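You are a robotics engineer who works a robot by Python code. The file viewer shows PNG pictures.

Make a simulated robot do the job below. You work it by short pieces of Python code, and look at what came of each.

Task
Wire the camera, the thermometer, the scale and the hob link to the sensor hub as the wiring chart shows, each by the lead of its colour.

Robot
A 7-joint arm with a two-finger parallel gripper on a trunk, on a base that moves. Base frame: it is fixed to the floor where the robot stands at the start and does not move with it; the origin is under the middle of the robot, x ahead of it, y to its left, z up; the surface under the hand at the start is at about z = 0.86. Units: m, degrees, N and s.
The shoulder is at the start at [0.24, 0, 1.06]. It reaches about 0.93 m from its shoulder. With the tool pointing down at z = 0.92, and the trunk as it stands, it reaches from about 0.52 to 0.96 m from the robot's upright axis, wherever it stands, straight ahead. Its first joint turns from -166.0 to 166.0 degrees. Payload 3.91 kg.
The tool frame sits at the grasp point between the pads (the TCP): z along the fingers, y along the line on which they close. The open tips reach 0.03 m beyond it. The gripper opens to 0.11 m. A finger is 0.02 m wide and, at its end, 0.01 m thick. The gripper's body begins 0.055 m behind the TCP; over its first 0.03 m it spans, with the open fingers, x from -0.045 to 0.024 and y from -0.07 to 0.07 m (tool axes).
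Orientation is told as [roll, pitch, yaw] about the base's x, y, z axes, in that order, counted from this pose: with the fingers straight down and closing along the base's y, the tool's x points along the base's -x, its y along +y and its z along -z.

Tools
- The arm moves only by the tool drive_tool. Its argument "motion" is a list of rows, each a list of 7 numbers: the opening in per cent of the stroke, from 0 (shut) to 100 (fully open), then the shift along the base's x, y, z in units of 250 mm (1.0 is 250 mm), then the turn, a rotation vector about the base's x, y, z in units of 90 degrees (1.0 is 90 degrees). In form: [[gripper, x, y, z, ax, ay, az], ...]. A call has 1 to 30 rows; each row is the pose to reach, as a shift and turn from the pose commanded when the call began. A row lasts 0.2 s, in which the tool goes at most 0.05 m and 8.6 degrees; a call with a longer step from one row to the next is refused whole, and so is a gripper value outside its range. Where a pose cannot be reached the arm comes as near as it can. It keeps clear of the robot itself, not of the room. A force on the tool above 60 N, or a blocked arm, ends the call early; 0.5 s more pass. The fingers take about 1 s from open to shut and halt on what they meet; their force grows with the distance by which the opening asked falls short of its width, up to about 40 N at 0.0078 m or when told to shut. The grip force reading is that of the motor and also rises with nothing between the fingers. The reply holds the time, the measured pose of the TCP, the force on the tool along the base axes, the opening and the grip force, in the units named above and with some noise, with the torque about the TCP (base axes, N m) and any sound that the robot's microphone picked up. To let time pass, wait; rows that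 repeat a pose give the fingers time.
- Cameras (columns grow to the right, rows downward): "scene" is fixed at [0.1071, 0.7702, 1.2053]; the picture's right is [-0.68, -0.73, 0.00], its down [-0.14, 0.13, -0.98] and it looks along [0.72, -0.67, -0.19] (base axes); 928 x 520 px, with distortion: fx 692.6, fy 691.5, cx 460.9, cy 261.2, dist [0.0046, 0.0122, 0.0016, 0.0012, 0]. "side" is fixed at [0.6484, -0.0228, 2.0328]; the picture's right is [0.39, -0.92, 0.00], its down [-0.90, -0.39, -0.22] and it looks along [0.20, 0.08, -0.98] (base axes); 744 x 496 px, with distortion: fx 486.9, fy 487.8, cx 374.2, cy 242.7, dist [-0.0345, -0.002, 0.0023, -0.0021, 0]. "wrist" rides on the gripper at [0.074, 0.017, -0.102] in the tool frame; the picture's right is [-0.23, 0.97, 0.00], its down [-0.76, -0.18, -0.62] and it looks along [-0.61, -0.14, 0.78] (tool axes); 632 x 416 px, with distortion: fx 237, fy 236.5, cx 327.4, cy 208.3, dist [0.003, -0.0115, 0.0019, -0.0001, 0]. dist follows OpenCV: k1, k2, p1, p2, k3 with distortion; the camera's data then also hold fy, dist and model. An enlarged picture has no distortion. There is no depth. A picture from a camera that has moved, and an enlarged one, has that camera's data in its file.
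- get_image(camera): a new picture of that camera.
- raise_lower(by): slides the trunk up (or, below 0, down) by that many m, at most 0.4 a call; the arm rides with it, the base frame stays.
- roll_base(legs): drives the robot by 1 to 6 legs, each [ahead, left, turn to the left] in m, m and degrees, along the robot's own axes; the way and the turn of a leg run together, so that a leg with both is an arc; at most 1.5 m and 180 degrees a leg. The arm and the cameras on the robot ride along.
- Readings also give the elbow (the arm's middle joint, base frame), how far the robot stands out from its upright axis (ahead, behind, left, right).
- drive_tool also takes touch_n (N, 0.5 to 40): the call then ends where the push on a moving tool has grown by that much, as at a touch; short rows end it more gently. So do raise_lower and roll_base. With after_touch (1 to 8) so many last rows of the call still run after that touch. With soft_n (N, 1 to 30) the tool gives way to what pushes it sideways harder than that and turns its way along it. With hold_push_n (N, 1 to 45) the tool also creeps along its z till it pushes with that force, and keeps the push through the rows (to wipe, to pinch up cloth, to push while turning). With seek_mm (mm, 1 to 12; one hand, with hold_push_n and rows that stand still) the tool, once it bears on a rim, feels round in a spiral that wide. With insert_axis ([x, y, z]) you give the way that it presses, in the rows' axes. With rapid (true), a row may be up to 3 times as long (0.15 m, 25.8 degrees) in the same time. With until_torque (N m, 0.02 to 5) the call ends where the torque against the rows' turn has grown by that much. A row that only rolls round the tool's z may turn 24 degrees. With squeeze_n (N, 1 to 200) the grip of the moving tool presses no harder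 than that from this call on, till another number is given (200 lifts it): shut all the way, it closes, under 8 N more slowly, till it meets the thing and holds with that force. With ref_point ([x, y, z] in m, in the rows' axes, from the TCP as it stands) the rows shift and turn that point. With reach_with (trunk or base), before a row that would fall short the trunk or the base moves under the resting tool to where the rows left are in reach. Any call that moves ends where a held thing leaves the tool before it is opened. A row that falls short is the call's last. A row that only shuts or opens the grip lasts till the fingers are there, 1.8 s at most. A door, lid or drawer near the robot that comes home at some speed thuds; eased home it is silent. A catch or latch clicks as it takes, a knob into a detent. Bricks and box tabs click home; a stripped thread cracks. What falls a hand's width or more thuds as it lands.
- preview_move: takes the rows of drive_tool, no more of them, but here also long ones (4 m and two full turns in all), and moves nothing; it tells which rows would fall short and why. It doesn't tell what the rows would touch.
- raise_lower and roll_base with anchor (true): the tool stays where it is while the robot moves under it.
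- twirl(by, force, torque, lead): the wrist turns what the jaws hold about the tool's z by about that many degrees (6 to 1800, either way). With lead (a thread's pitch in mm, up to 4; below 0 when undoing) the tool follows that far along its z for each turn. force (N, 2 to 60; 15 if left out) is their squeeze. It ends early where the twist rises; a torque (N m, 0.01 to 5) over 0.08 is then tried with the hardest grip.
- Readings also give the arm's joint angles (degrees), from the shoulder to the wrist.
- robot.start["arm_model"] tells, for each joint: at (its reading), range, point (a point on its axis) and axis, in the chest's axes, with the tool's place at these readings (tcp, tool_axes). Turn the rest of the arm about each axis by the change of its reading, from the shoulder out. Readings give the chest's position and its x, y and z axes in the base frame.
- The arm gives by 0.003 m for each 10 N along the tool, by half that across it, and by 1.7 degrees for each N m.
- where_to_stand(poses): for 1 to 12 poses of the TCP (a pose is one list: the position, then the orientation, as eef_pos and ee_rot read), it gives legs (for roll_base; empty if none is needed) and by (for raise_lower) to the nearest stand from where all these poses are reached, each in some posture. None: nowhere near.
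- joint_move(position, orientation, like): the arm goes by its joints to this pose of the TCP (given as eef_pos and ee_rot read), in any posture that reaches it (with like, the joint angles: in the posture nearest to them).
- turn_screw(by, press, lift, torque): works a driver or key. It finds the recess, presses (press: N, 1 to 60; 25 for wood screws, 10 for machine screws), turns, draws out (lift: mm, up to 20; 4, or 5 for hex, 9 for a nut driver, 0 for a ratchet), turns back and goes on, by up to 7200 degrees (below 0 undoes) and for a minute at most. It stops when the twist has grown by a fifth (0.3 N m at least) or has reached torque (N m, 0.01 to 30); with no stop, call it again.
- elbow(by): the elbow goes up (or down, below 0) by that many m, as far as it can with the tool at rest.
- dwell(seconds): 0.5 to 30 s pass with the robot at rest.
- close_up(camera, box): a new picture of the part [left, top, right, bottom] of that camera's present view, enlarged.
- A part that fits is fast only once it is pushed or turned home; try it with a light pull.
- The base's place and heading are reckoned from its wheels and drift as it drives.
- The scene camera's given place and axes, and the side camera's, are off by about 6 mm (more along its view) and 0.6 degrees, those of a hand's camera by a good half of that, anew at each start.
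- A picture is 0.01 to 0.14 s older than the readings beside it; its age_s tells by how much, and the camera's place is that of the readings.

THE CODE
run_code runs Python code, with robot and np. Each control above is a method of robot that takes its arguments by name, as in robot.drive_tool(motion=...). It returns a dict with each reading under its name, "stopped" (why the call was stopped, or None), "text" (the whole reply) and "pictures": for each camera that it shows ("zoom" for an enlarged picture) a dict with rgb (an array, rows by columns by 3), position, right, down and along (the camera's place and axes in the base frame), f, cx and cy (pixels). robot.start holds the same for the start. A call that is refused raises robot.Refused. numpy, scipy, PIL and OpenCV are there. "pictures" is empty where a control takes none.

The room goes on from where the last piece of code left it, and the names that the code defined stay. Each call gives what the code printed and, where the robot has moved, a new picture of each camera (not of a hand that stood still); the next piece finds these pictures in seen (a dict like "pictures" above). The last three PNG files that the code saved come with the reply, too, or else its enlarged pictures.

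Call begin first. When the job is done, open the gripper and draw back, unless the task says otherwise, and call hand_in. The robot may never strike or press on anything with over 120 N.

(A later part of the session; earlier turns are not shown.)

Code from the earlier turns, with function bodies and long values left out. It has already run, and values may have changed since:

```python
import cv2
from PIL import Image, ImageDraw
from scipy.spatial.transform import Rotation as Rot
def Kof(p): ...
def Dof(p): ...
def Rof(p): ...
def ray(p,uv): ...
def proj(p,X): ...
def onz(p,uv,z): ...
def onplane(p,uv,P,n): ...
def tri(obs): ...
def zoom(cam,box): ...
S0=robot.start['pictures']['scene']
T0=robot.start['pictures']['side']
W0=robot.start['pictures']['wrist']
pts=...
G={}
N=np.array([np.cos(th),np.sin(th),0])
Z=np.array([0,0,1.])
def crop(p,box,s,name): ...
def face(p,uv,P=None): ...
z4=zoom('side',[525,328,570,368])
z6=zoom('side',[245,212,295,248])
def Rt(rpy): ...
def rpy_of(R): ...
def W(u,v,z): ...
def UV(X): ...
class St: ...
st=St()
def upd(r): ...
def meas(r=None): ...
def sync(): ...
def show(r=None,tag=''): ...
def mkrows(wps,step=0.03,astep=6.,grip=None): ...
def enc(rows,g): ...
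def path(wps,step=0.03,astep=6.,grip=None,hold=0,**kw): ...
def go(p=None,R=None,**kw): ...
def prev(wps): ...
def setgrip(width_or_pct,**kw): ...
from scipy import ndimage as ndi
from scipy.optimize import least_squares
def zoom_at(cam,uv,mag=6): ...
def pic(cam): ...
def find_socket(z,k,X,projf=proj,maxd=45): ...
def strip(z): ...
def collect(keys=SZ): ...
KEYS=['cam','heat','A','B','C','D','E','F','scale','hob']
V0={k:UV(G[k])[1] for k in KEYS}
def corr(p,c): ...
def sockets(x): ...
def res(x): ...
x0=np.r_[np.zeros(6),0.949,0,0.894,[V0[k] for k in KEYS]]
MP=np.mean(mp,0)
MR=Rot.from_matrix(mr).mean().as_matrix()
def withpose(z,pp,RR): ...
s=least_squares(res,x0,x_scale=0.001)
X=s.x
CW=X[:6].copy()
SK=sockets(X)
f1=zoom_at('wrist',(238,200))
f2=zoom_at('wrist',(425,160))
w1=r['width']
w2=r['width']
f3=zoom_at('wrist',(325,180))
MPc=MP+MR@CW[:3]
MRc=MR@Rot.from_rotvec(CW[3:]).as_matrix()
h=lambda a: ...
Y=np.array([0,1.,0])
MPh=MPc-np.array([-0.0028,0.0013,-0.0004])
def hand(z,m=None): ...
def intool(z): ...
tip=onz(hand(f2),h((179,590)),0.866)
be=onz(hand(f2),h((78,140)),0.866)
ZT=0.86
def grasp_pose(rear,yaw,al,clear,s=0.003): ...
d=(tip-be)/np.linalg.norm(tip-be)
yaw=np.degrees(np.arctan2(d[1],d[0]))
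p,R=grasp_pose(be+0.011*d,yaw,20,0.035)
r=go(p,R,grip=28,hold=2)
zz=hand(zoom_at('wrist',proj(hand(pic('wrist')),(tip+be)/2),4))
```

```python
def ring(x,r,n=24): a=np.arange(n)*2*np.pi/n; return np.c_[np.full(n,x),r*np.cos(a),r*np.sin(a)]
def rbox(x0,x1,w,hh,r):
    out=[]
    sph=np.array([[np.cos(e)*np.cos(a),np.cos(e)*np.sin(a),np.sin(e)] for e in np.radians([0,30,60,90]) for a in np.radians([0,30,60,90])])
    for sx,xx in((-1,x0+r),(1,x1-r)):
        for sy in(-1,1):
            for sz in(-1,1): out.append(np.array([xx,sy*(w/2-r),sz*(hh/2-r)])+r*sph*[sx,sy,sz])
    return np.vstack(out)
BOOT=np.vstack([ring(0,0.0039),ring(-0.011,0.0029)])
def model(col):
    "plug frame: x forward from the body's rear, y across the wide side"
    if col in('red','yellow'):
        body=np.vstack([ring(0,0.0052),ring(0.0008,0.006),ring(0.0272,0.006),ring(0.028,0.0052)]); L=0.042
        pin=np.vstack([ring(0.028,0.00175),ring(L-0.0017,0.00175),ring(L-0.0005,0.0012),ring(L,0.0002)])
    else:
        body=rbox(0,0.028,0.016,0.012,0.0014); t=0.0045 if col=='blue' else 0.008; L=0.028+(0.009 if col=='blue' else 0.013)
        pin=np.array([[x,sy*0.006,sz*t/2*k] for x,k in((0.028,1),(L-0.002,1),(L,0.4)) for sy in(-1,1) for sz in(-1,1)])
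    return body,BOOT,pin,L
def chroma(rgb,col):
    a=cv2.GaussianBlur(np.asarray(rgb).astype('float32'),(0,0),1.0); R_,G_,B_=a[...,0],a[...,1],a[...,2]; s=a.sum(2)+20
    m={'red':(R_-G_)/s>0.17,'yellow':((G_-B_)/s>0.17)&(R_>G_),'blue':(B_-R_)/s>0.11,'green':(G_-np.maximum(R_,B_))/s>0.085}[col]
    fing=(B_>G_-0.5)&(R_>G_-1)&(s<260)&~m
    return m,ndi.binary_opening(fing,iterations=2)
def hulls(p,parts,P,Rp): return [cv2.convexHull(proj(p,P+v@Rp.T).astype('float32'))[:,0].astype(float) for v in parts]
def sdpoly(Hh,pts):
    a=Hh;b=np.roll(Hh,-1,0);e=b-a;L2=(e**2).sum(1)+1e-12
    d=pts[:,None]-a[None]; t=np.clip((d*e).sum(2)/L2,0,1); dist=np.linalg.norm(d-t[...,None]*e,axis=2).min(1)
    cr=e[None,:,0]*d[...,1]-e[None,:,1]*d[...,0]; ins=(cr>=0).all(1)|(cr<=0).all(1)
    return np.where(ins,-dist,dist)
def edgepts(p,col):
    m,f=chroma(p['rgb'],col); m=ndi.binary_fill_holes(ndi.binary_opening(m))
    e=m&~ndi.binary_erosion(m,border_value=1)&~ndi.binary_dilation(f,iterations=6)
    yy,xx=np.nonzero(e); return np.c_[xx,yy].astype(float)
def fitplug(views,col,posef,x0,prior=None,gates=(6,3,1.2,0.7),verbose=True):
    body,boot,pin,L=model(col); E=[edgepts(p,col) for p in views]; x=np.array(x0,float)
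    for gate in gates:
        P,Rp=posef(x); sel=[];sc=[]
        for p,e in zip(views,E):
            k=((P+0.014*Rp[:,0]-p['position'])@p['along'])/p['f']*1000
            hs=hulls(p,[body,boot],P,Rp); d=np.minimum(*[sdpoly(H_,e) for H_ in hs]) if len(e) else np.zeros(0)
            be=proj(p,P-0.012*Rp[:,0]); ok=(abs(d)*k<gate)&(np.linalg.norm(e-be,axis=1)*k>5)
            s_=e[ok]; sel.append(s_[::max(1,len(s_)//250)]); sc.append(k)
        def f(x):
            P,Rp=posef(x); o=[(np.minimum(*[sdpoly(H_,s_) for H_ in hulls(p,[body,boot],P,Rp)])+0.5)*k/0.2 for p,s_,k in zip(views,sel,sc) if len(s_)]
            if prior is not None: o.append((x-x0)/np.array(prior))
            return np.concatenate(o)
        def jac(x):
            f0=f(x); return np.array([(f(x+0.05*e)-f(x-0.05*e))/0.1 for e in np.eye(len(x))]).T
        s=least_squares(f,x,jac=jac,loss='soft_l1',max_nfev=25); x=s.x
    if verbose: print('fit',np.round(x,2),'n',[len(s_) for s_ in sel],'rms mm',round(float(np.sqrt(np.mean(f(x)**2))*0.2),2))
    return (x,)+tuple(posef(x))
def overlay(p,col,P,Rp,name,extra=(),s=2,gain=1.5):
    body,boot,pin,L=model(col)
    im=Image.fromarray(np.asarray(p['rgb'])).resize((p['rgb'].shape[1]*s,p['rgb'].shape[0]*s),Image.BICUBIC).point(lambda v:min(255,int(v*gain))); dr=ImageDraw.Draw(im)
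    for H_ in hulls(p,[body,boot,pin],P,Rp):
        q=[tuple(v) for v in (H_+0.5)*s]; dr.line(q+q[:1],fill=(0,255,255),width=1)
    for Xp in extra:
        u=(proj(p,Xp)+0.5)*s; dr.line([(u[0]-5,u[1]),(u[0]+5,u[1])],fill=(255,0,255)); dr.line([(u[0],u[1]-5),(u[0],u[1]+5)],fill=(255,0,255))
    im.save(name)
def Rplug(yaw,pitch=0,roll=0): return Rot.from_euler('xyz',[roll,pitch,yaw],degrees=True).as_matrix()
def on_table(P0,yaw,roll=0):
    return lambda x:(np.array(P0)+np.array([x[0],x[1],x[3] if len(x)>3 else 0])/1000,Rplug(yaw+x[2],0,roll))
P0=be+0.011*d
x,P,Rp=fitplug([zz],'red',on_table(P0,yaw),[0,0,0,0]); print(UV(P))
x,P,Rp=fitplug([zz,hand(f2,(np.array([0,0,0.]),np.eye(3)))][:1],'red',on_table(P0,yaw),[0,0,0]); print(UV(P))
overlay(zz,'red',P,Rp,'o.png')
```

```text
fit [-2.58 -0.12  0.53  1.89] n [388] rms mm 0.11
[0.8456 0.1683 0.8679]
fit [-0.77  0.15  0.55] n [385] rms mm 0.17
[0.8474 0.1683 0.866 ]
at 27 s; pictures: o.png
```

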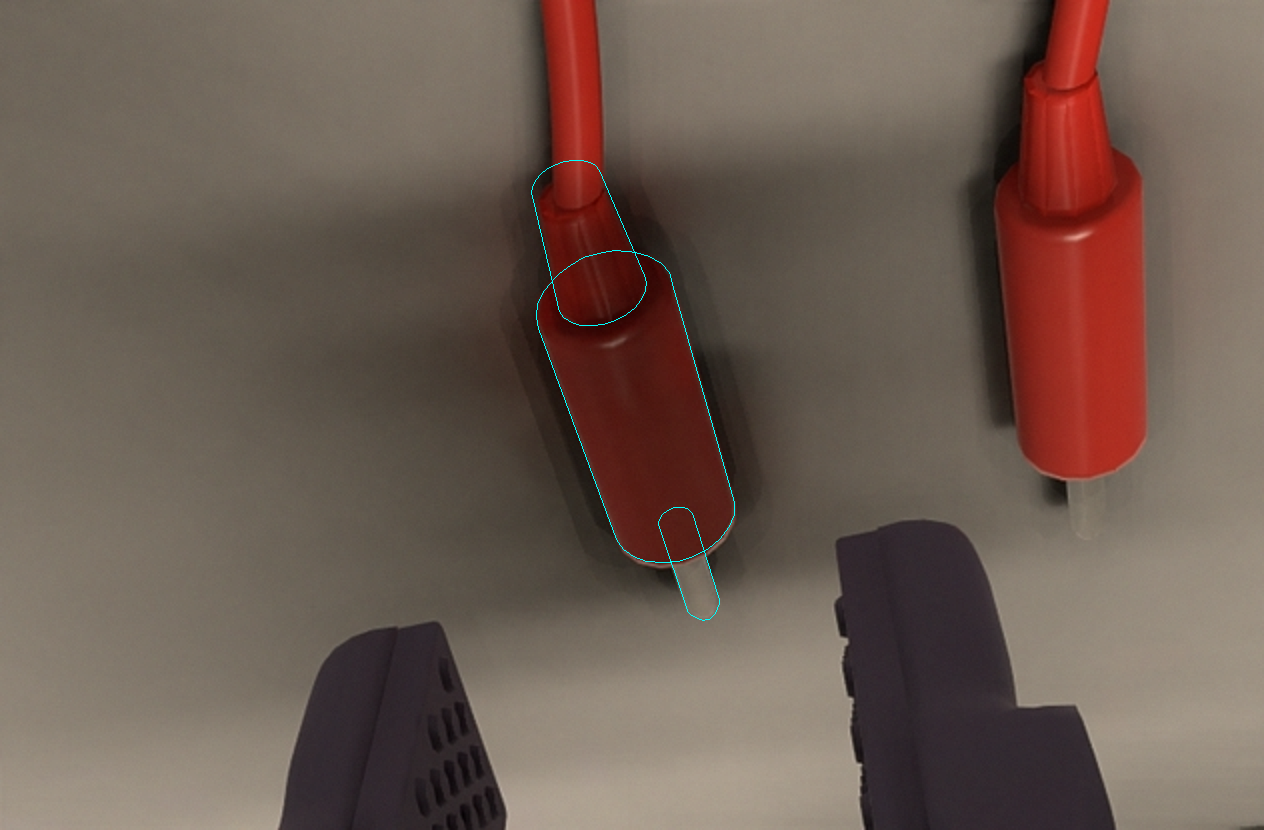

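```python
BOOT=np.vstack([ring(0,0.0039),ring(-0.0095,0.0029)])
yaw=np.degrees(np.arctan2(Rp[1,0],Rp[0,0]))
p,R=grasp_pose(P,yaw,20,0.008)
r=go(p,R,step=0.015,hold=1); show()
r=go(p-0.014*Z,step=0.001,touch_n=2.5); show(); print(r['text'])
pm,Rm=meas(); print('corner z',(pm+Rm@[0.01,0,0.03])[2])
```

```text
t 27.9 uvz [0.8487 0.1686 0.8991] rot [-0.1, -19.9, 18.3] F(uvz) [-0.1  0.4 -0.2] M [0.0, 0.02, 0.01] w 0.0305 gf 0.1 q [10.8, 94.4, -90.8, 84.1, -102.1, 78.5, -123.3]  
!! stopped: stopped in row 11: the force on the tool changed by as much as was asked; the commanded pose now lies on the row's line, as far along as the tool got
 t 30.5 uvz [0.8499 0.1696 0.892 ] rot [-0.1, -19.8, 18.3] F(uvz) [ 0.6 -0.3  0.5] M [0.02, -0.01, 0.0] w 0.0305 gf 0.1 q [10.7, 92.7, -90.4, 83.9, -103.8, 78.8, -123.5] STOP:stopped in row 11: the force on the tool changed by as much as was asked; the commanded pose now lies on the row's line, as far along as the tool got 
time: 30.5
eef_pos: [0.8039, 0.3237, 0.892]
ee_rot: [-0.1, -19.8, 18.3]
force: [0.6, -0.2, 0.5]
moment: [0.02, -0.01, 0.0]
width: 0.0305
gripper_force: 0.1
joint angles: [10.7, 92.7, -90.4, 83.9, -103.8, 78.8, -123.5]
elbow: [0.6003, -0.0333, 1.0838]
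joints allow a turn about the tool's z of: [320.0, -50.0]
trunk travel left (down, up): [-0.582, 0.101]
robot x, y, heading: [0.0, 0.0005, -0.1]
stands out: [0.83, 0.34, 0.378, 0.34]
chest position: [0.1405, -0.0009, 1.0658]
chest axes: [[1.0, 0.0, 0.0001], [0.0, 1.0, 0.0], [-0.0001, 0.0, 1.0]]
stopped in row 11: the force on the tool changed by as much as was asked; the commanded pose now lies on the row's line, as far along as the tool got
corner z 0.8603862407202103
at 31 s; pictures: scene, wrist, side
```

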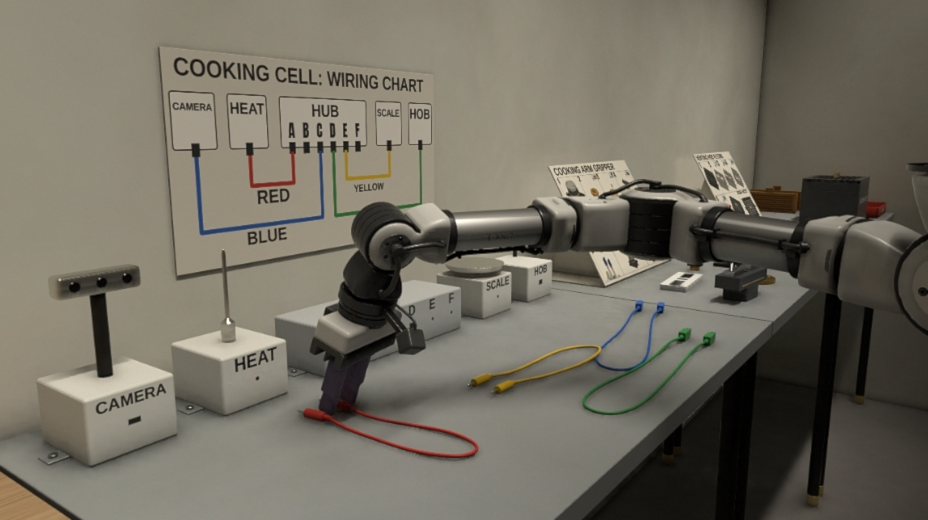

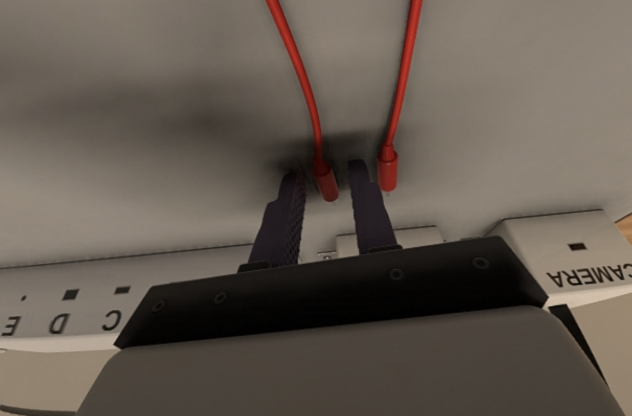

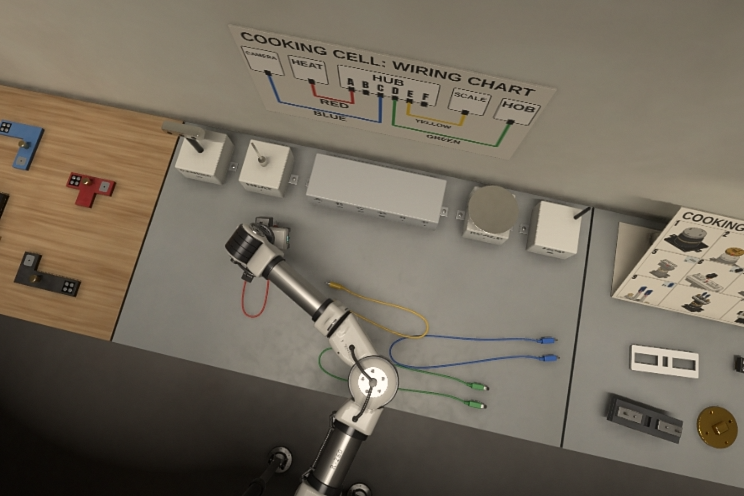

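```python
ZT=0.8604
r=go(st.p+0.001*Z,hold=1); show()
zz=hand(zoom_at('wrist',(327,182),5))
x,P,Rp=fitplug([zz],'red',on_table([P[0],P[1],ZT+0.006],yaw),[0,0,0]); pm,Rm=meas()
print('plug rear in tool',(P-pm)@Rm, 'corner-rear',(pm+Rm@[0.01,0,0.03]-P)@Rp)
overlay(zz,'red',P,Rp,'o.png')
```

```text
t 31.0 uvz [0.8496 0.1687 0.892 ] rot [-0.1, -19.8, 18.3] F(uvz) [-1.1  0.2 -0.3] M [0.0, -0.01, -0.01] w 0.0305 gf 0.0 q [10.7, 92.8, -90.3, 83.9, -103.7, 78.9, -123.5]  
fit [-2.33 -0.48  0.36] n [417] rms mm 0.2
plug rear in tool [0.013  0.0002 0.0225] corner-rear [ 0.0054 -0.0003 -0.006 ]
at 31 s; pictures: scene, wrist, side, o.png
```

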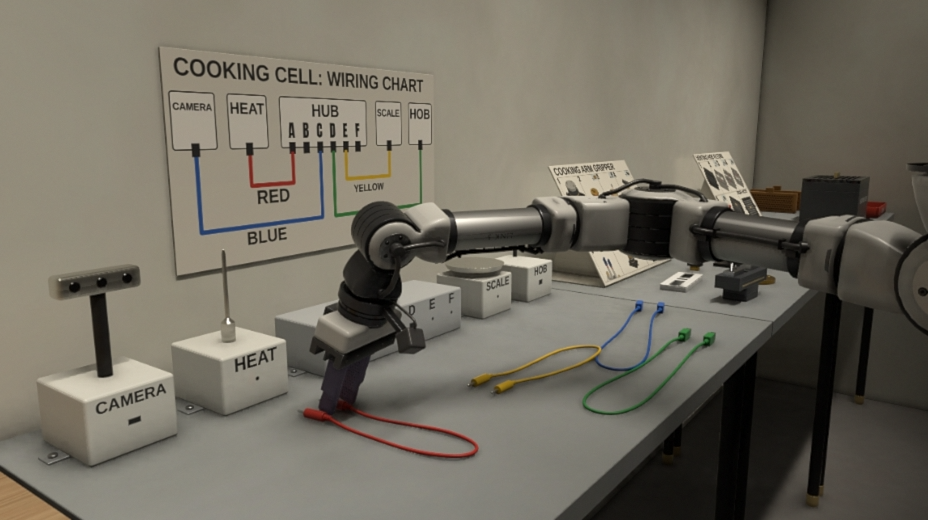

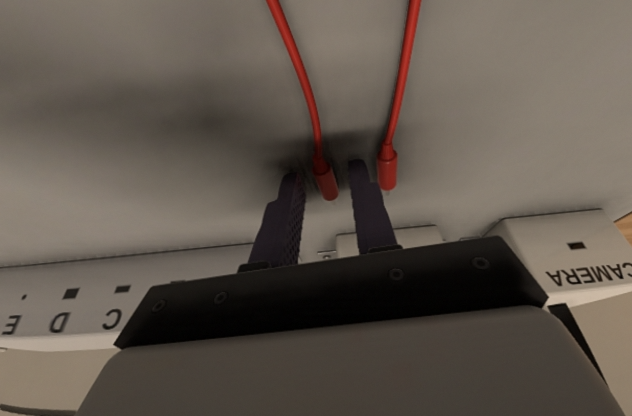

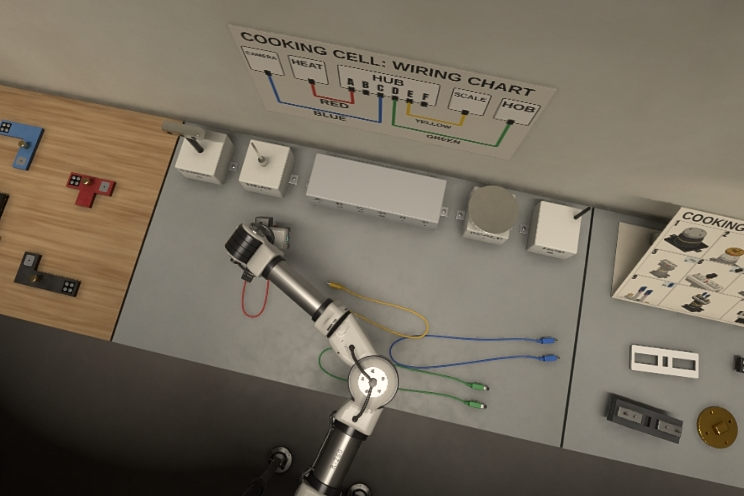

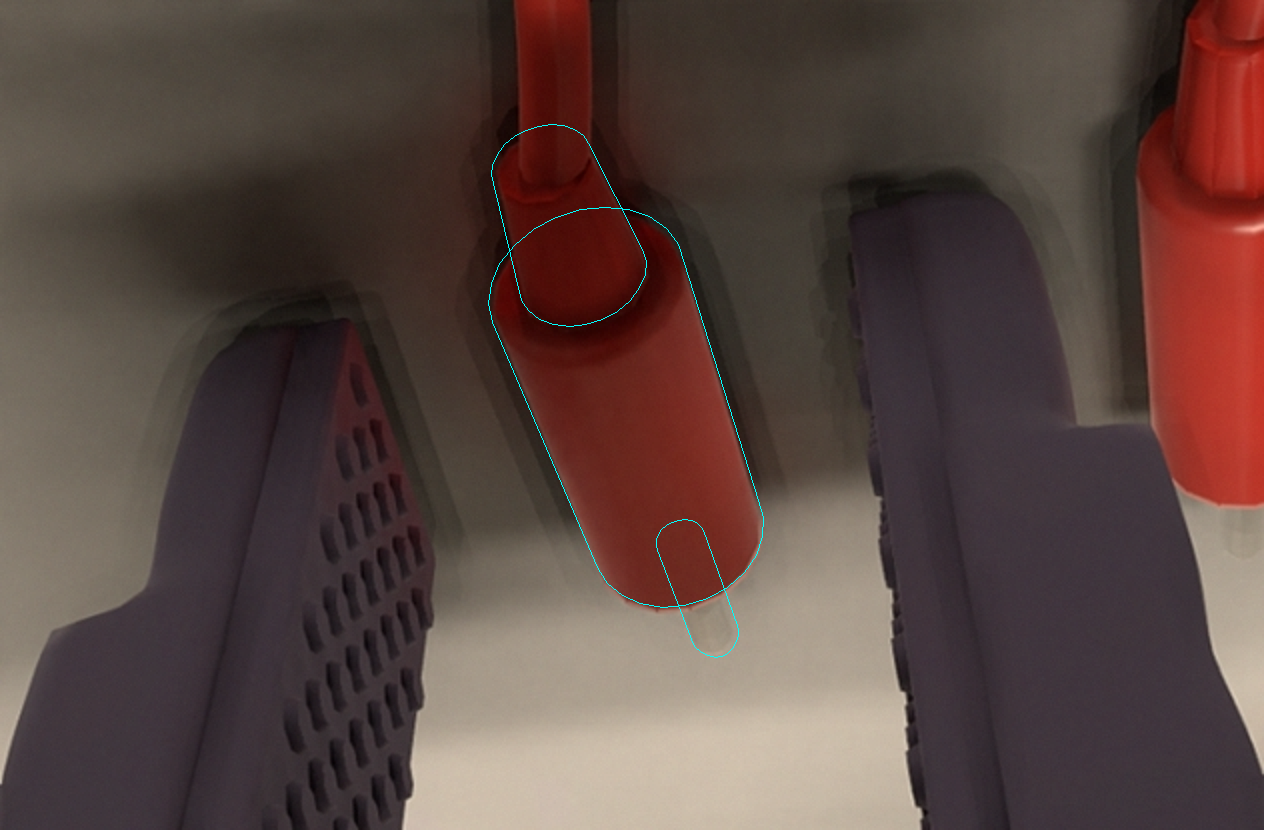

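```python
r=setgrip(0); show(); r=upd(robot.dwell(seconds=0.5)); show()
def nominal_inhand(al,s=0.004,hh=0.005):
    R=Rt([0,-al,0]); c=R@np.array([0.01,0,0.03]); P=c+np.array([-s,0,hh]); return R.T@P,R.T
st.Ph,st.Rh=nominal_inhand(20)
def tool_for(Ptip,Rp,L):
    "TCP pose that puts the plug's tip at Ptip with plug axes Rp"
    R=Rp@st.Rh.T; return Ptip-R@(st.Ph+L*st.Rh[:,0]),R
YAW=10.65+np.degrees(X[7]); RS=Rplug(YAW)
r=go(st.p+0.035*Z,step=0.01); show()
p,R=tool_for(SK['A']-0.025*N,RS,0.042)
r=go(p,R,step=0.015,hold=2); show()
zw=zoom_at('wrist',(330,195),6); zs_=zoom_at('scene',proj(S0,SK['A']-0.035*N),6); zt=zoom_at('side',proj(T0,SK['A']-0.035*N),6)
```

```text
t 31.8 uvz [0.8496 0.1687 0.8921] rot [-0.1, -19.8, 18.3] F(uvz) [ 0.8  0.6 -0.3] M [0.0, 0.0, -0.01] w 0.0103 gf 40.1 q [10.7, 92.8, -90.3, 83.9, -103.7, 78.9, -123.5]  
 t 32.3 uvz [0.8496 0.1687 0.8921] rot [-0.1, -19.8, 18.3] F(uvz) [ 0.2 -0.5  0.2] M [0.0, 0.01, -0.01] w 0.0103 gf 40.0 q [10.7, 92.8, -90.3, 83.9, -103.7, 78.9, -123.5]  
 t 33.6 uvz [0.8504 0.1682 0.927 ] rot [-0.1, -19.9, 18.3] F(uvz) [-0.7  0.3 -0.2] M [0.01, 0.01, -0.01] w 0.0103 gf 40.1 q [10.8, 95.5, -88.2, 83.6, -101.1, 81.2, -124.3]  
 t 35.6 uvz [0.8857 0.0766 0.9227] rot [0.2, -20.0, 10.9] F(uvz) [ 0.1 -0.9  0.6] M [0.02, -0.01, 0.02] w 0.0103 gf 39.8 q [18.2, 95.0, -88.8, 80.8, -101.0, 79.5, -127.0]
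at 36 s; pictures: scene, wrist, side, 170_zoom.png, 171_zoom.png, 172_zoom.png
```

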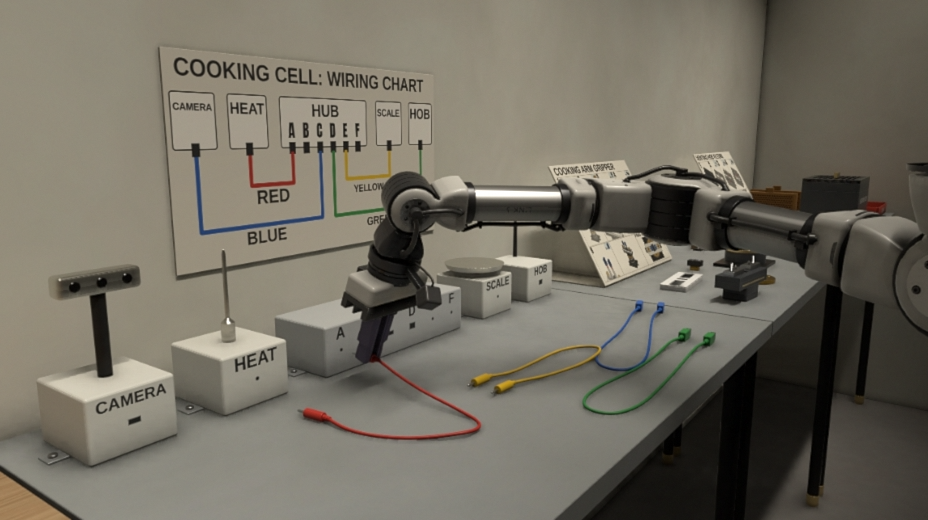

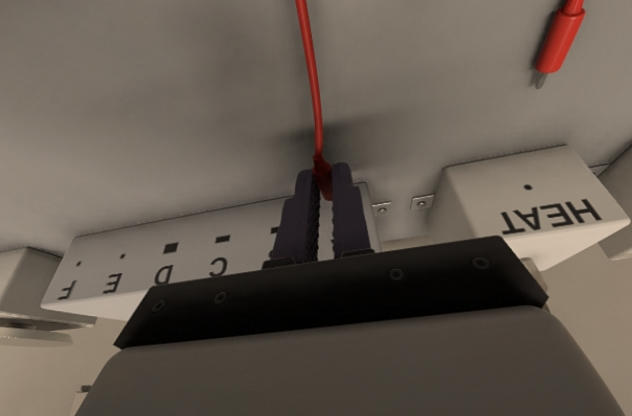

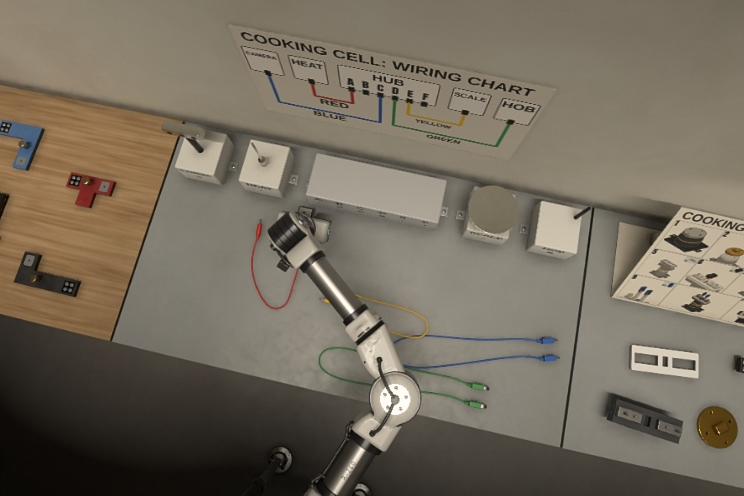

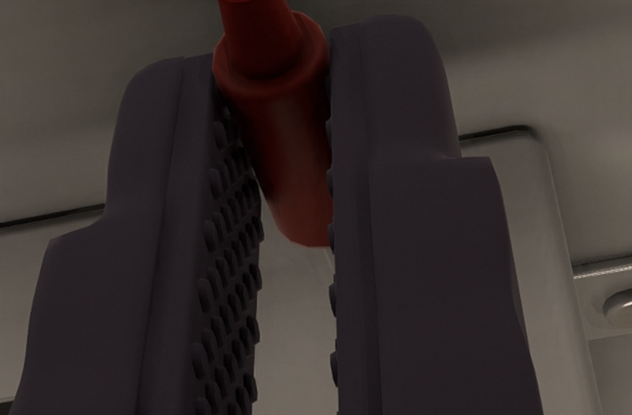

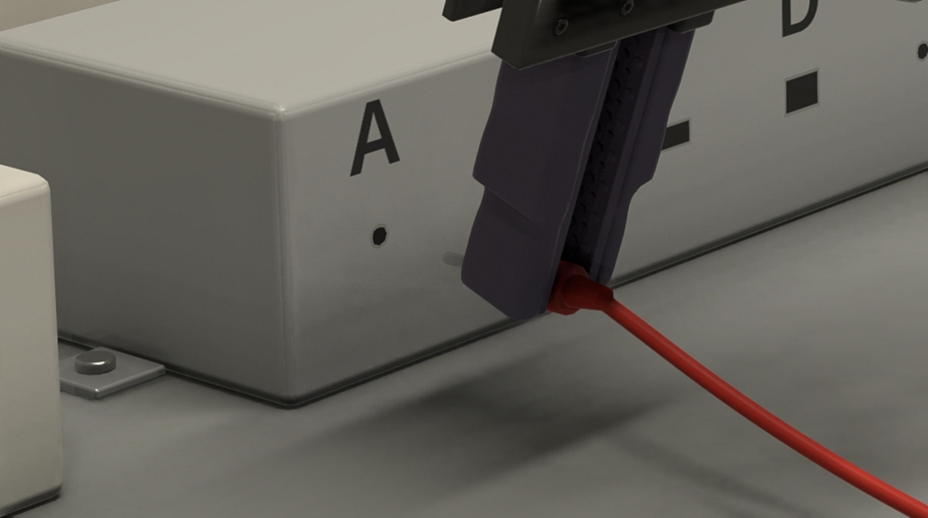

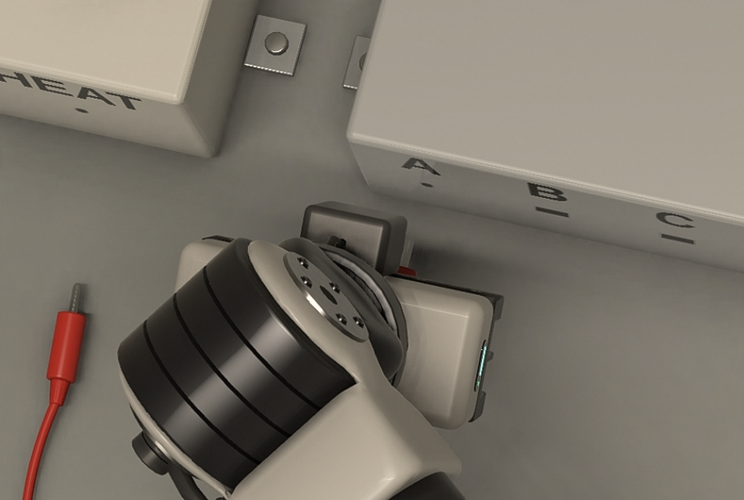

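```python
th2=np.radians(YAW); N2=np.array([np.cos(th2),np.sin(th2),0]); T2=np.array([-np.sin(th2),np.cos(th2),0])
vrel={'A':0,'B':-0.0521,'C':-0.1042,'D':-0.1563,'E':-0.2084,'F':-0.2605}
for k in ['cam','heat','scale','hob']: vrel[k]=0.9925*(V0[k]-V0['A'])
A0=SK['A'].copy(); SK={k:A0+vrel[k]*T2 for k in KEYS}
def refine(z,k,uv0):
    X_=onplane(z,uv0,G[k],N); b=find_socket(z,k,X_,maxd=6)
    return b[1] if b else np.array(uv0,float)
CF={}
for ci,cam in enumerate(['scene','side']):
    ob=[(k,pts[k][ci][0],refine(pts[k][ci][0],k,pts[k][ci][1])) for k in KEYS]
    def f(c):
        o=[]
        for k,z,uv in ob:
            q=corr(z,c); o+=list((proj(q,SK[k])-uv)/z['f']*((SK[k]-q['position'])@q['along'])/0.0002)
        return np.r_[o,c[:2]/0.006,c[2]/0.012,c[3:]/0.01]
    s=least_squares(f,np.zeros(6),x_scale=0.001); CF[cam]=s.x
    print(cam,s.x[:3]*1000,np.degrees(s.x[3:]),np.round(f(s.x)[:20]*0.2,2))
def sc(z): return corr(z,CF['scene'])
def sd(z): return corr(z,CF['side'])
def hand_fix(keys=KEYS,verbose=True,off=np.zeros(3)):
    "TCP pose in the sockets' frame from the sockets seen by the wrist camera"
    m=meas(); m=(m[0]+off,m[1]); p=hand(pic('wrist'),m); ob=[]
    for k in keys:
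        if (SK[k]-p['position'])@p['along']<0.04 or abs((SK[k]-m[0])@T2)>0.33: continue
        uv=proj(p,SK[k])
        if not(12<uv[0]<620 and 12<uv[1]<300): continue
        z=zoom_at('wrist',uv); b=find_socket(hand(z,m),k,SK[k],maxd=50)
        if b and 0.85<b[2]<1.2: ob.append((k,z,b[1]))
    def pose(x): return m[0]+x[:3]/1000,Rot.from_rotvec(np.radians(x[3:])).as_matrix()@m[1]
    def f(x):
        o=[]
        for k,z,uv in ob:
            q=hand(z,pose(x)); dd=np.linalg.norm(SK[k]-q['position']); o+=list((proj(q,SK[k])-uv)/z['f']*((SK[k]-q['position'])@q['along'])/(0.001*dd))
        return np.r_[o,x[:3]/4,x[3:]/0.3]
    s=least_squares(f,np.zeros(6),loss='soft_l1')
    if verbose: print('hand fix',[o[0] for o in ob],'d uvz mm',np.round(UV(s.x[:3]+off*1000),2),'deg',np.round(s.x[3:],2),'res',np.round(f(s.x)[:2*len(ob)],1))
    return pose(s.x)
HP=hand_fix()
def inhand_f(HP):
    def posef(x):
        Ph=st.Ph+x[:3]/1000; Rh=st.Rh@Rplug(x[4],x[3],x[5] if len(x)>5 else 0)
        return HP[0]+HP[1]@Ph,HP[1]@Rh
    return posef
def rel(P,Rp,k,col):
    t=P+model(col)[3]*Rp[:,0]-SK[k]; e=Rot.from_matrix(RS.T@Rp).as_euler('xyz',degrees=True)
    d=np.array([t@N2,t@T2,t[2]]); print('tip-socket (n,t,z) mm',np.round(d*1000,2),'roll,pitch,yaw',np.round(e,1)); return d,e
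x,P,Rp=fitplug([hand(zw,HP),sc(zs_)],'red',inhand_f(HP),[0,0,0,0,0],prior=[2,0.3,2,2,0.7]); rel(P,Rp,'A','red')
overlay(hand(zw,HP),'red',P,Rp,'o1.png',[SK['A']]); overlay(sc(zs_),'red',P,Rp,'o2.png',[SK['A']]); overlay(sd(zt),'red',P,Rp,'o3.png',[SK['A']])
```

```text
scene [-6.6609  2.7629  1.6987] [ 0.1516  0.0552 -0.1666] [ 0.01 -0.   -0.02 -0.03  0.    0.03  0.09 -0.03 -0.02  0.02  0.12 -0.02 -0.08  0.04 -0.12  0.04 -0.11  0.    0.13 -0.05]
side [-11.9614  -3.3709   3.9391] [ 0.1313  0.0253 -0.0657] [-0.01 -0.02  0.    0.02  0.13  0.03  0.05 -0.02 -0.13 -0.03  0.14  0.05  0.04  0.06 -0.21 -0.06 -0.2  -0.09  0.2   0.06]
hand fix ['heat', 'C', 'D', 'E', 'F'] d uvz mm [1.59 1.51 0.85] deg [0.09 0.01 0.13] res [ 0.   0.1  0.  -0.1 -0.2 -0.2 -0.   0.1  0.2  0.2]
fit [-0.71  0.08  0.58 -0.46  0.73] n [178, 42] rms mm 0.11
tip-socket (n,t,z) mm [-22.34   1.7    0.04] roll,pitch,yaw [ 0.3 -0.5  1.1]
at 36 s; pictures: o1.png, o2.png, o3.png
```

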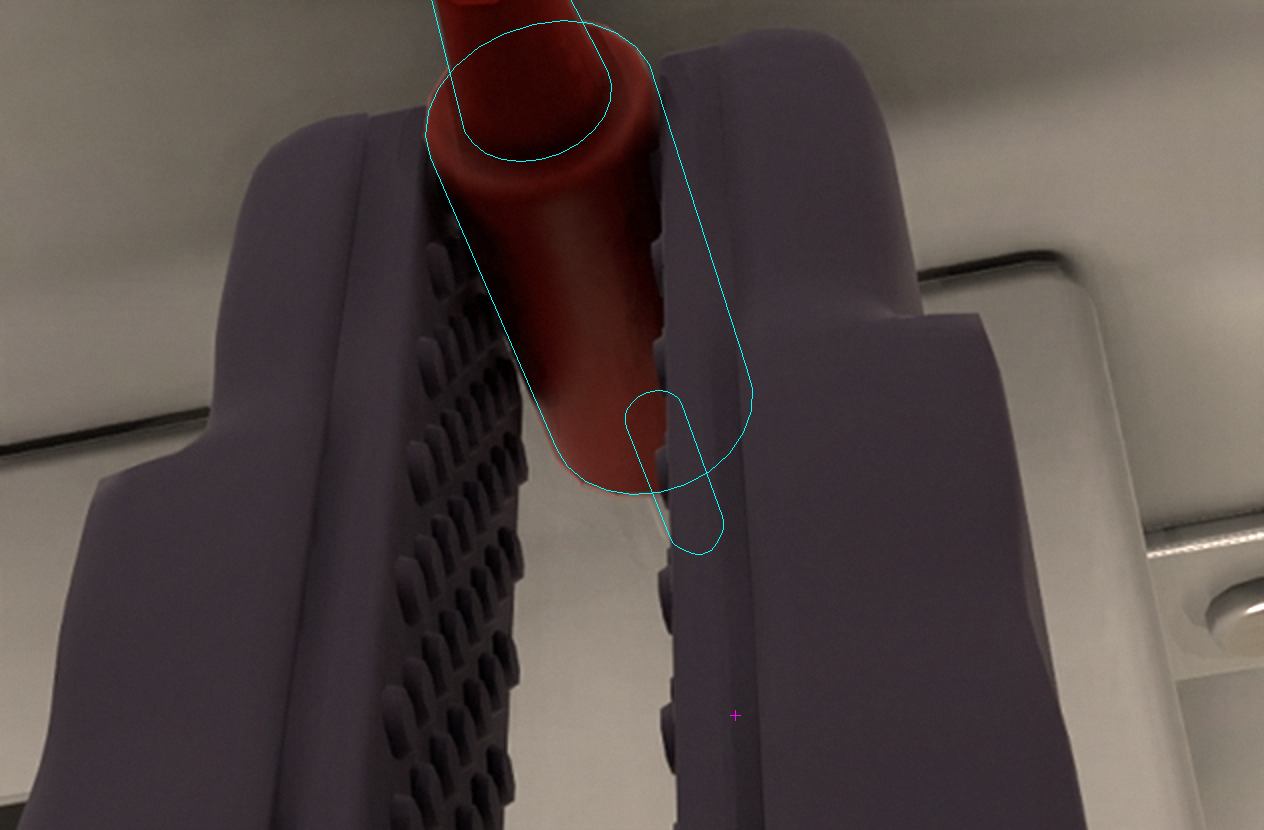

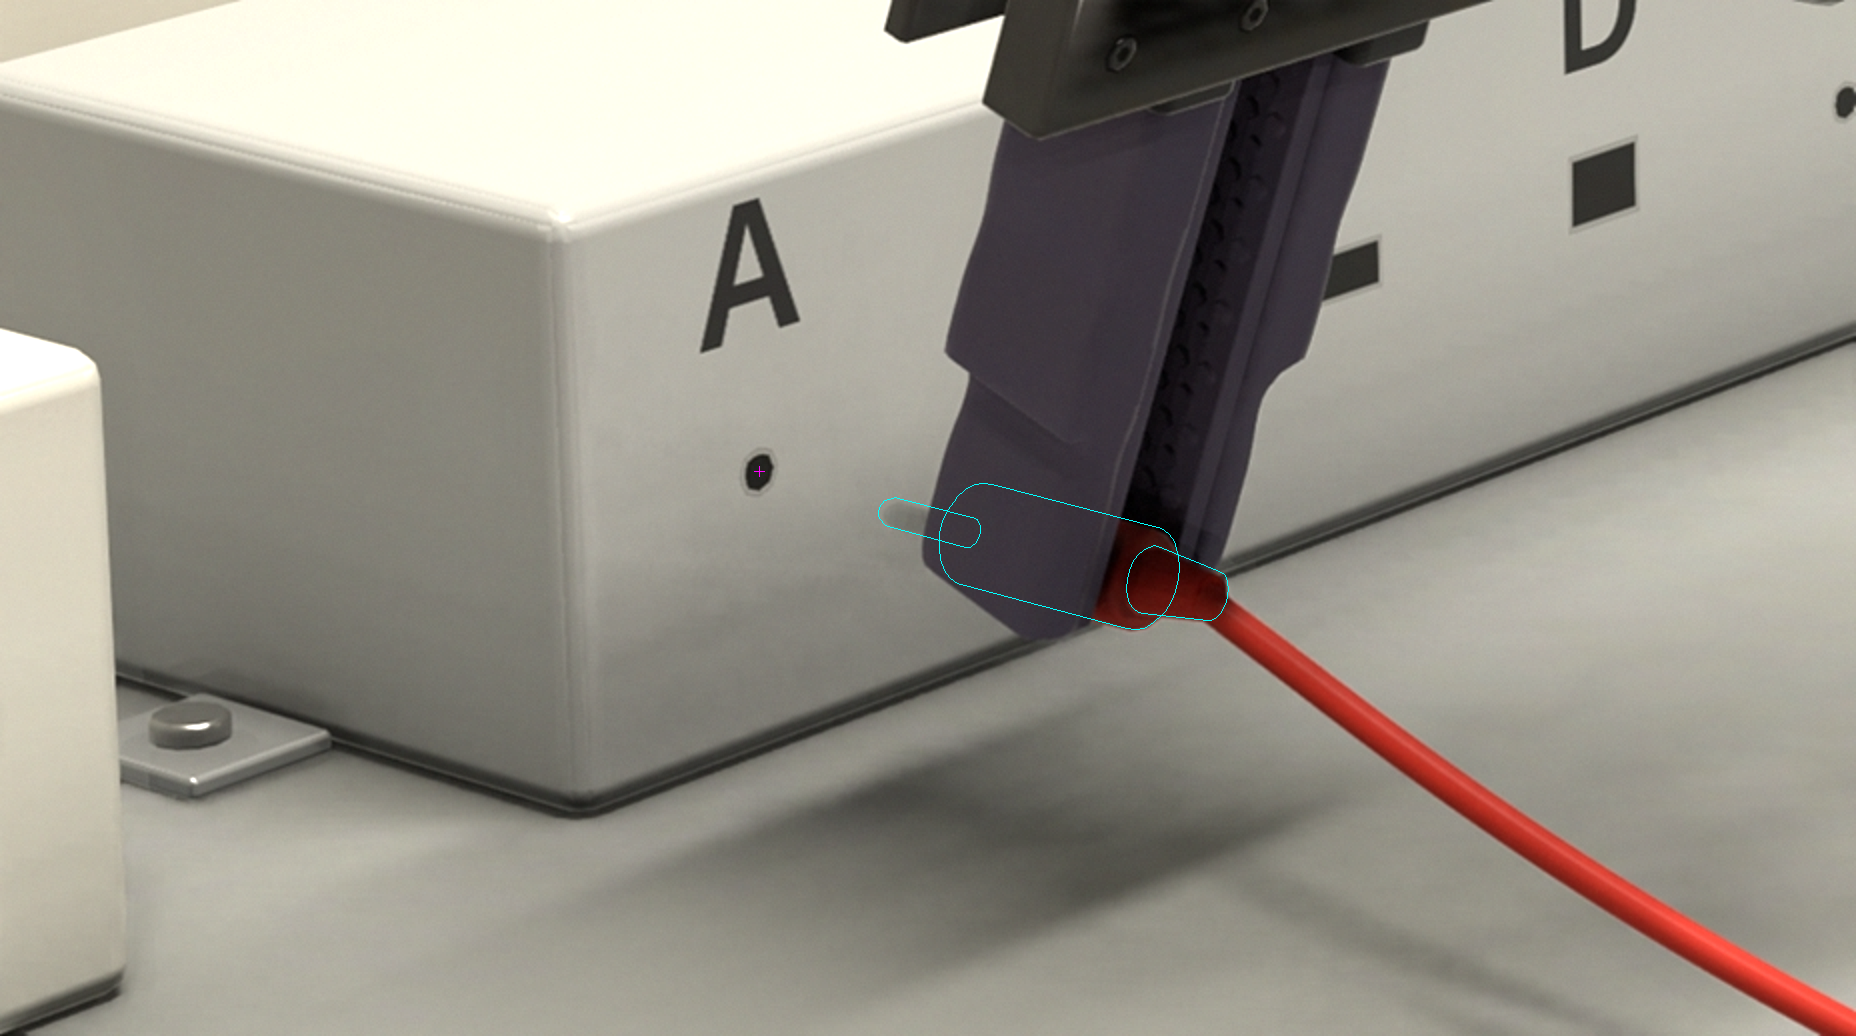

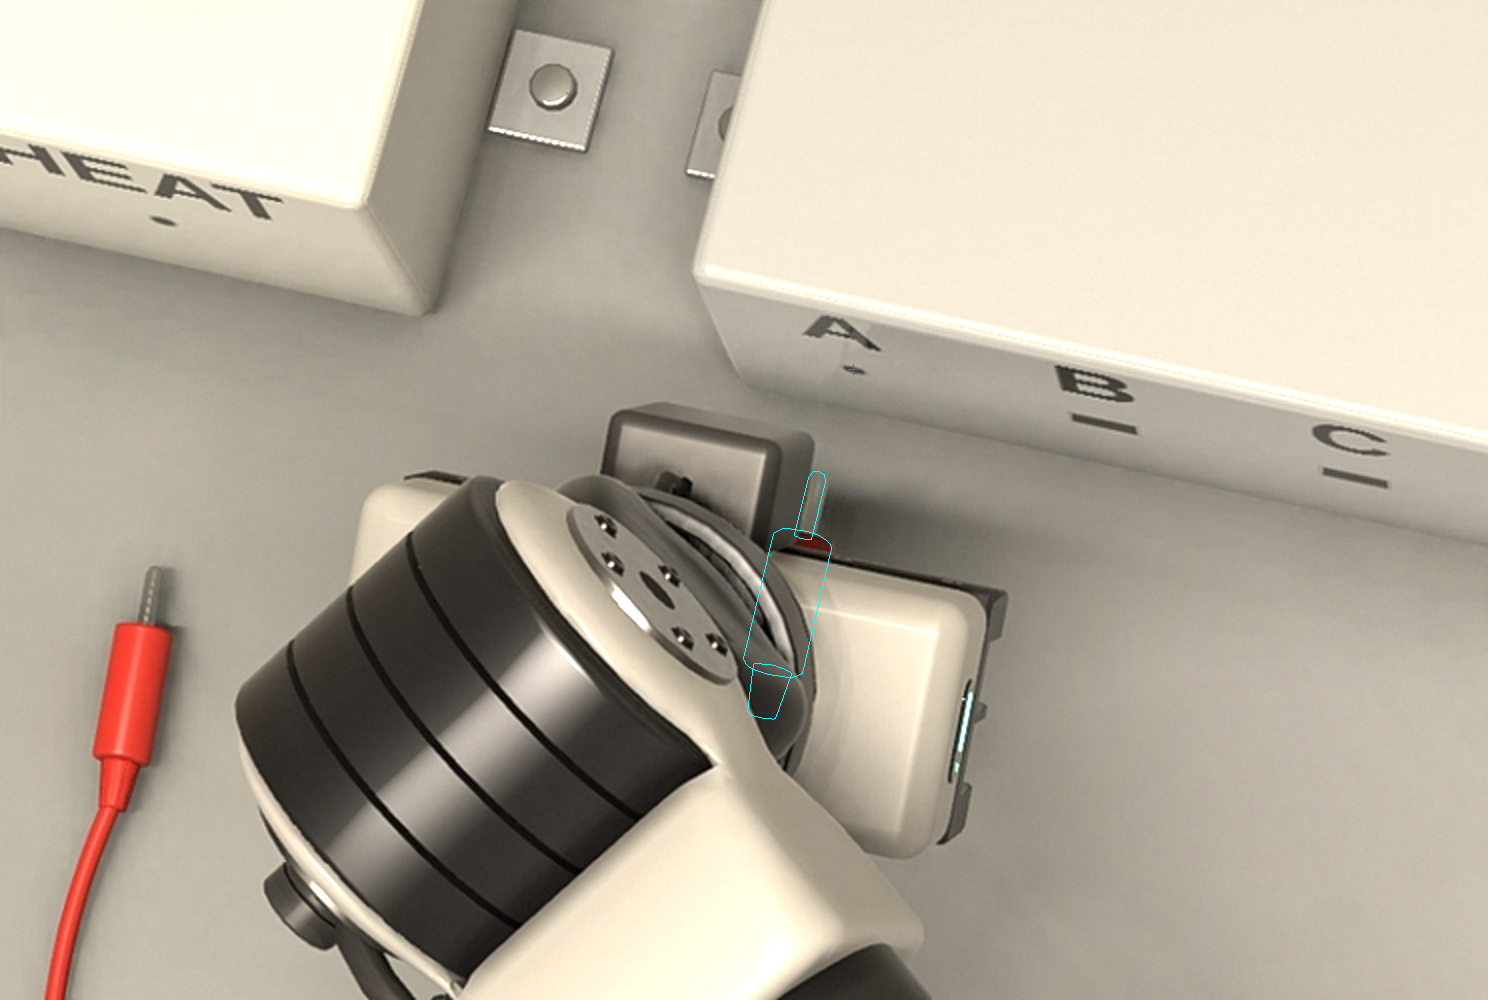

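```python
def panel(p,col,P,Rp,ctr,half,extra=(),size=(520,400),gain=1.5):
    body,boot,pin,L=model(col); c=proj(p,ctr); k=((ctr-p['position'])@p['along'])/p['f']; s=size[0]/(2*half/k)
    M=np.array([[s,0,size[0]/2-s*c[0]],[0,s,size[1]/2-s*c[1]]]); a=cv2.warpAffine(np.ascontiguousarray(p['rgb']),M,size,flags=cv2.INTER_CUBIC)
    im=Image.fromarray(a).point(lambda v:min(255,int(v*gain))); dr=ImageDraw.Draw(im); tf=lambda u:u*s+M[:,2]
    for H_ in hulls(p,[body,boot,pin],P,Rp):
        q=[tuple(v) for v in tf(H_)]; dr.line(q+q[:1],fill=(0,255,255),width=1)
    for Xp in extra:
        u=tf(proj(p,Xp)); dr.line([(u[0]-5,u[1]),(u[0]+5,u[1])],fill=(255,0,255)); dr.line([(u[0],u[1]-5),(u[0],u[1]+5)],fill=(255,0,255))
    return im
def sheet(ims,name):
    o=Image.new('RGB',(sum(i.width for i in ims),max(i.height for i in ims))); x=0
    for i in ims: o.paste(i,(x,0)); x+=i.width
    o.save(name)
st.off=np.zeros(3)
def measure(k,col,fit=True,name='m.png',usescene=True,useside=False):
    HP=hand_fix(off=st.off); P,Rp=inhand_f(HP)(np.zeros(5)); c=P+0.022*Rp[:,0]
    zw=hand(zoom_at('wrist',proj(hand(W0,HP),P+0.012*Rp[:,0]),5.5),HP); zs_=sc(zoom_at('scene',proj(sc(S0),c),8)); zt=sd(zoom_at('side',proj(sd(T0),c),8))
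    if fit:
        x,P,Rp=fitplug([zw]+([zs_] if usescene else [])+([zt] if useside else []),col,inhand_f(HP),[0,0,0,0,0],prior=[2,0.15,2,1.5,0.15],gates=(3,1.2,0.7))
        st.fit=((P-HP[0])@HP[1],HP[1].T@Rp)
    d,e=rel(P,Rp,k,col); st.d,st.e=d,e; st.HP=HP; st.views=(zw,zs_,zt); st.P,st.Rp=P,Rp
    sheet([panel(zw,col,P,Rp,P+0.014*Rp[:,0],0.025,[SK[k]]),panel(zs_,col,P,Rp,c,0.032,[SK[k]]),panel(zt,col,P,Rp,c+0.01*N2,0.032,[SK[k]])],name)
    return d,e
def nudge(n=0,t=0,z=0,**kw):
    kw.setdefault('step',0.004); kw.setdefault('hold',2)
    return go(st.p+(n*N2+t*T2+z*Z)/1000,**kw)
r=nudge(19,-1.3,0); show()
d,e=measure('A','red')
```

```text
t 37.3 uvz [0.9037 0.0755 0.9225] rot [0.2, -20.0, 10.9] F(uvz) [ 0.2 -0.   0. ] M [-0.02, -0.03, -0.02] w 0.0103 gf 40.3 q [16.1, 94.9, -88.9, 75.7, -100.6, 79.0, -130.1]  
hand fix ['heat', 'B', 'C', 'D', 'E', 'F'] d uvz mm [2.11 0.8  1.54] deg [0.1  0.01 0.17] res [ 0.   0.  -0.   0.  -0.  -0.  -0.2 -0.2  0.1  0.2  0.1  0. ]
fit [-0.73  0.09  0.7  -0.6   0.86] n [164, 58] rms mm 0.12
tip-socket (n,t,z) mm [-3.77 -0.04  0.53] roll,pitch,yaw [ 0.3 -0.6  1.3]
at 37 s; pictures: scene, wrist, side, m.png
```

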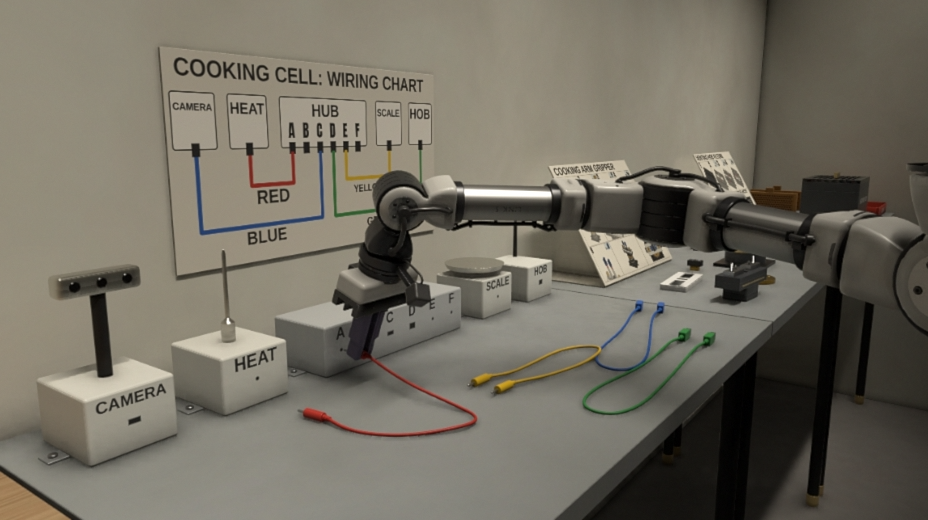

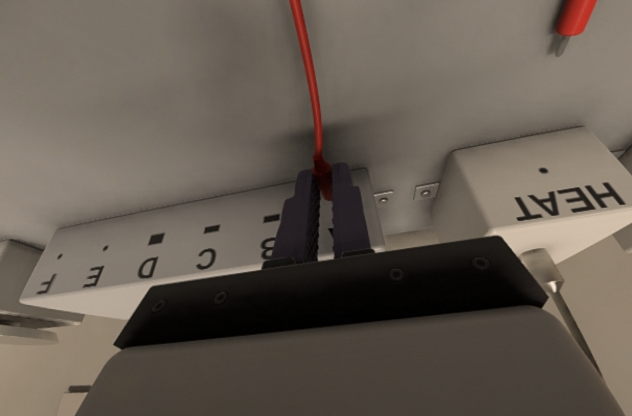

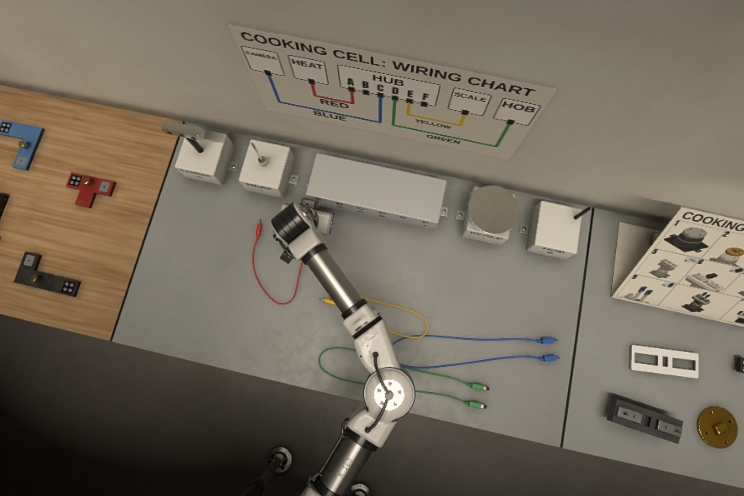

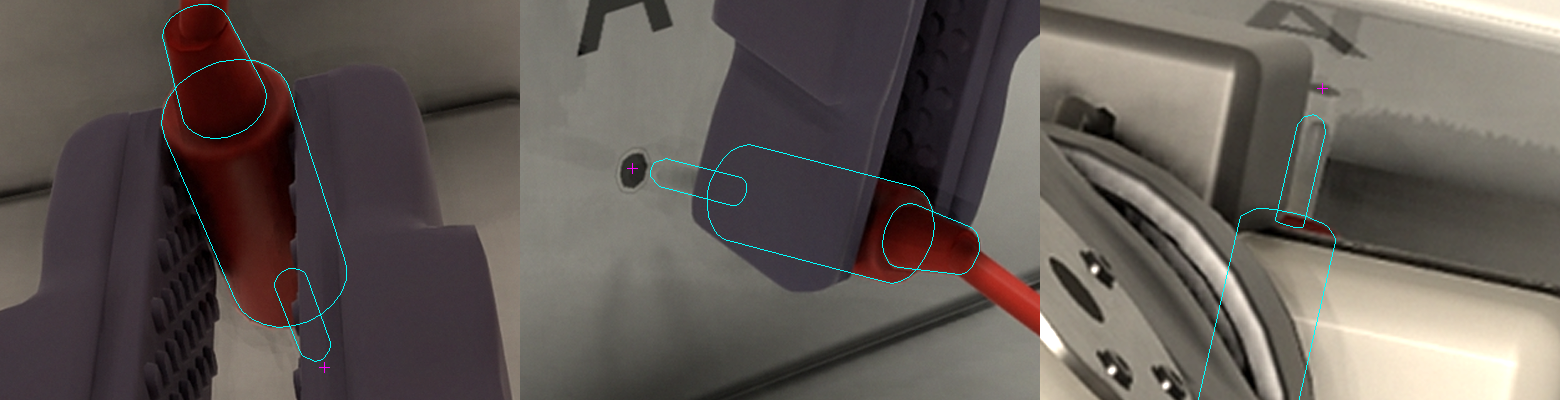

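```python
def inhand_f(HP):
    def posef(x):
        Ph=st.Ph+np.array([x[0],0,x[2]])/1000; Rh=st.Rh@Rplug(0,x[3],0)
        return HP[0]+HP[1]@Ph,HP[1]@Rh
    return posef
def fshow(tag=''):
    r=st.last; f=np.array(r.get('mean force') or r['force']); 
    print(tag,'uvz',np.round(UV(r['eef_pos'])*1000,1),'F(n,t,z)',np.round([f@N2,f@T2,f[2]],1),'M',r['moment'],'w',r['width'],'STOP' if r['stopped'] else '',{k:v for k,v in r.items() if 'sound' in k or 'hear' in k})
    ex=[l for l in r['text'].split('\n') if any(w in l for w in('sound','click','heard','thud','microph'))]
    if ex: print('   ',ex)
r=nudge(1,0.4,-0.3); fshow()
for i in range(4):
    r=nudge(3,step=0.001,touch_n=6); fshow(i)
    if r['stopped']: break
d,e=measure('A','red')
```

```text
uvz [906.2  75.  922.6] F(n,t,z) [ 0.4  0.2 -0.2] M [0.02, 0.01, -0.04] w 0.0103  {}
0 uvz [908.4  77.1 921.6] F(n,t,z) [ 0.2 -0.2 -0.2] M [-0.05, -0.02, 0.02] w 0.0103  {}
1 uvz [911.3  76.7 921.3] F(n,t,z) [ 0.4  0.3 -0.3] M [0.02, 0.05, 0.02] w 0.0103  {}
2 uvz [913.3  75.7 923.8] F(n,t,z) [-3.1  0.9 -0.4] M [-0.02, 0.12, 0.04] w 0.0103  {}
3 uvz [916.4  77.  922.1] F(n,t,z) [-3.3  0.6 -0.6] M [-0.02, 0.11, 0.02] w 0.0103  {}
hand fix ['heat', 'B', 'C', 'D', 'E', 'F'] d uvz mm [ 1.07 -0.02  1.64] deg [0.1  0.01 0.02] res [ 0.   0.1 -0.1 -0.1  0.   0.  -0.  -0.2  0.   0.1  0.   0.2]
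fit [-0.77  0.    0.65  0.05  0.  ] n [166, 55] rms mm 0.17
tip-socket (n,t,z) mm [ 7.93 -0.07 -0.19] roll,pitch,yaw [0.3 0.  0.5]
at 43 s; pictures: scene, wrist, side, m.png
```

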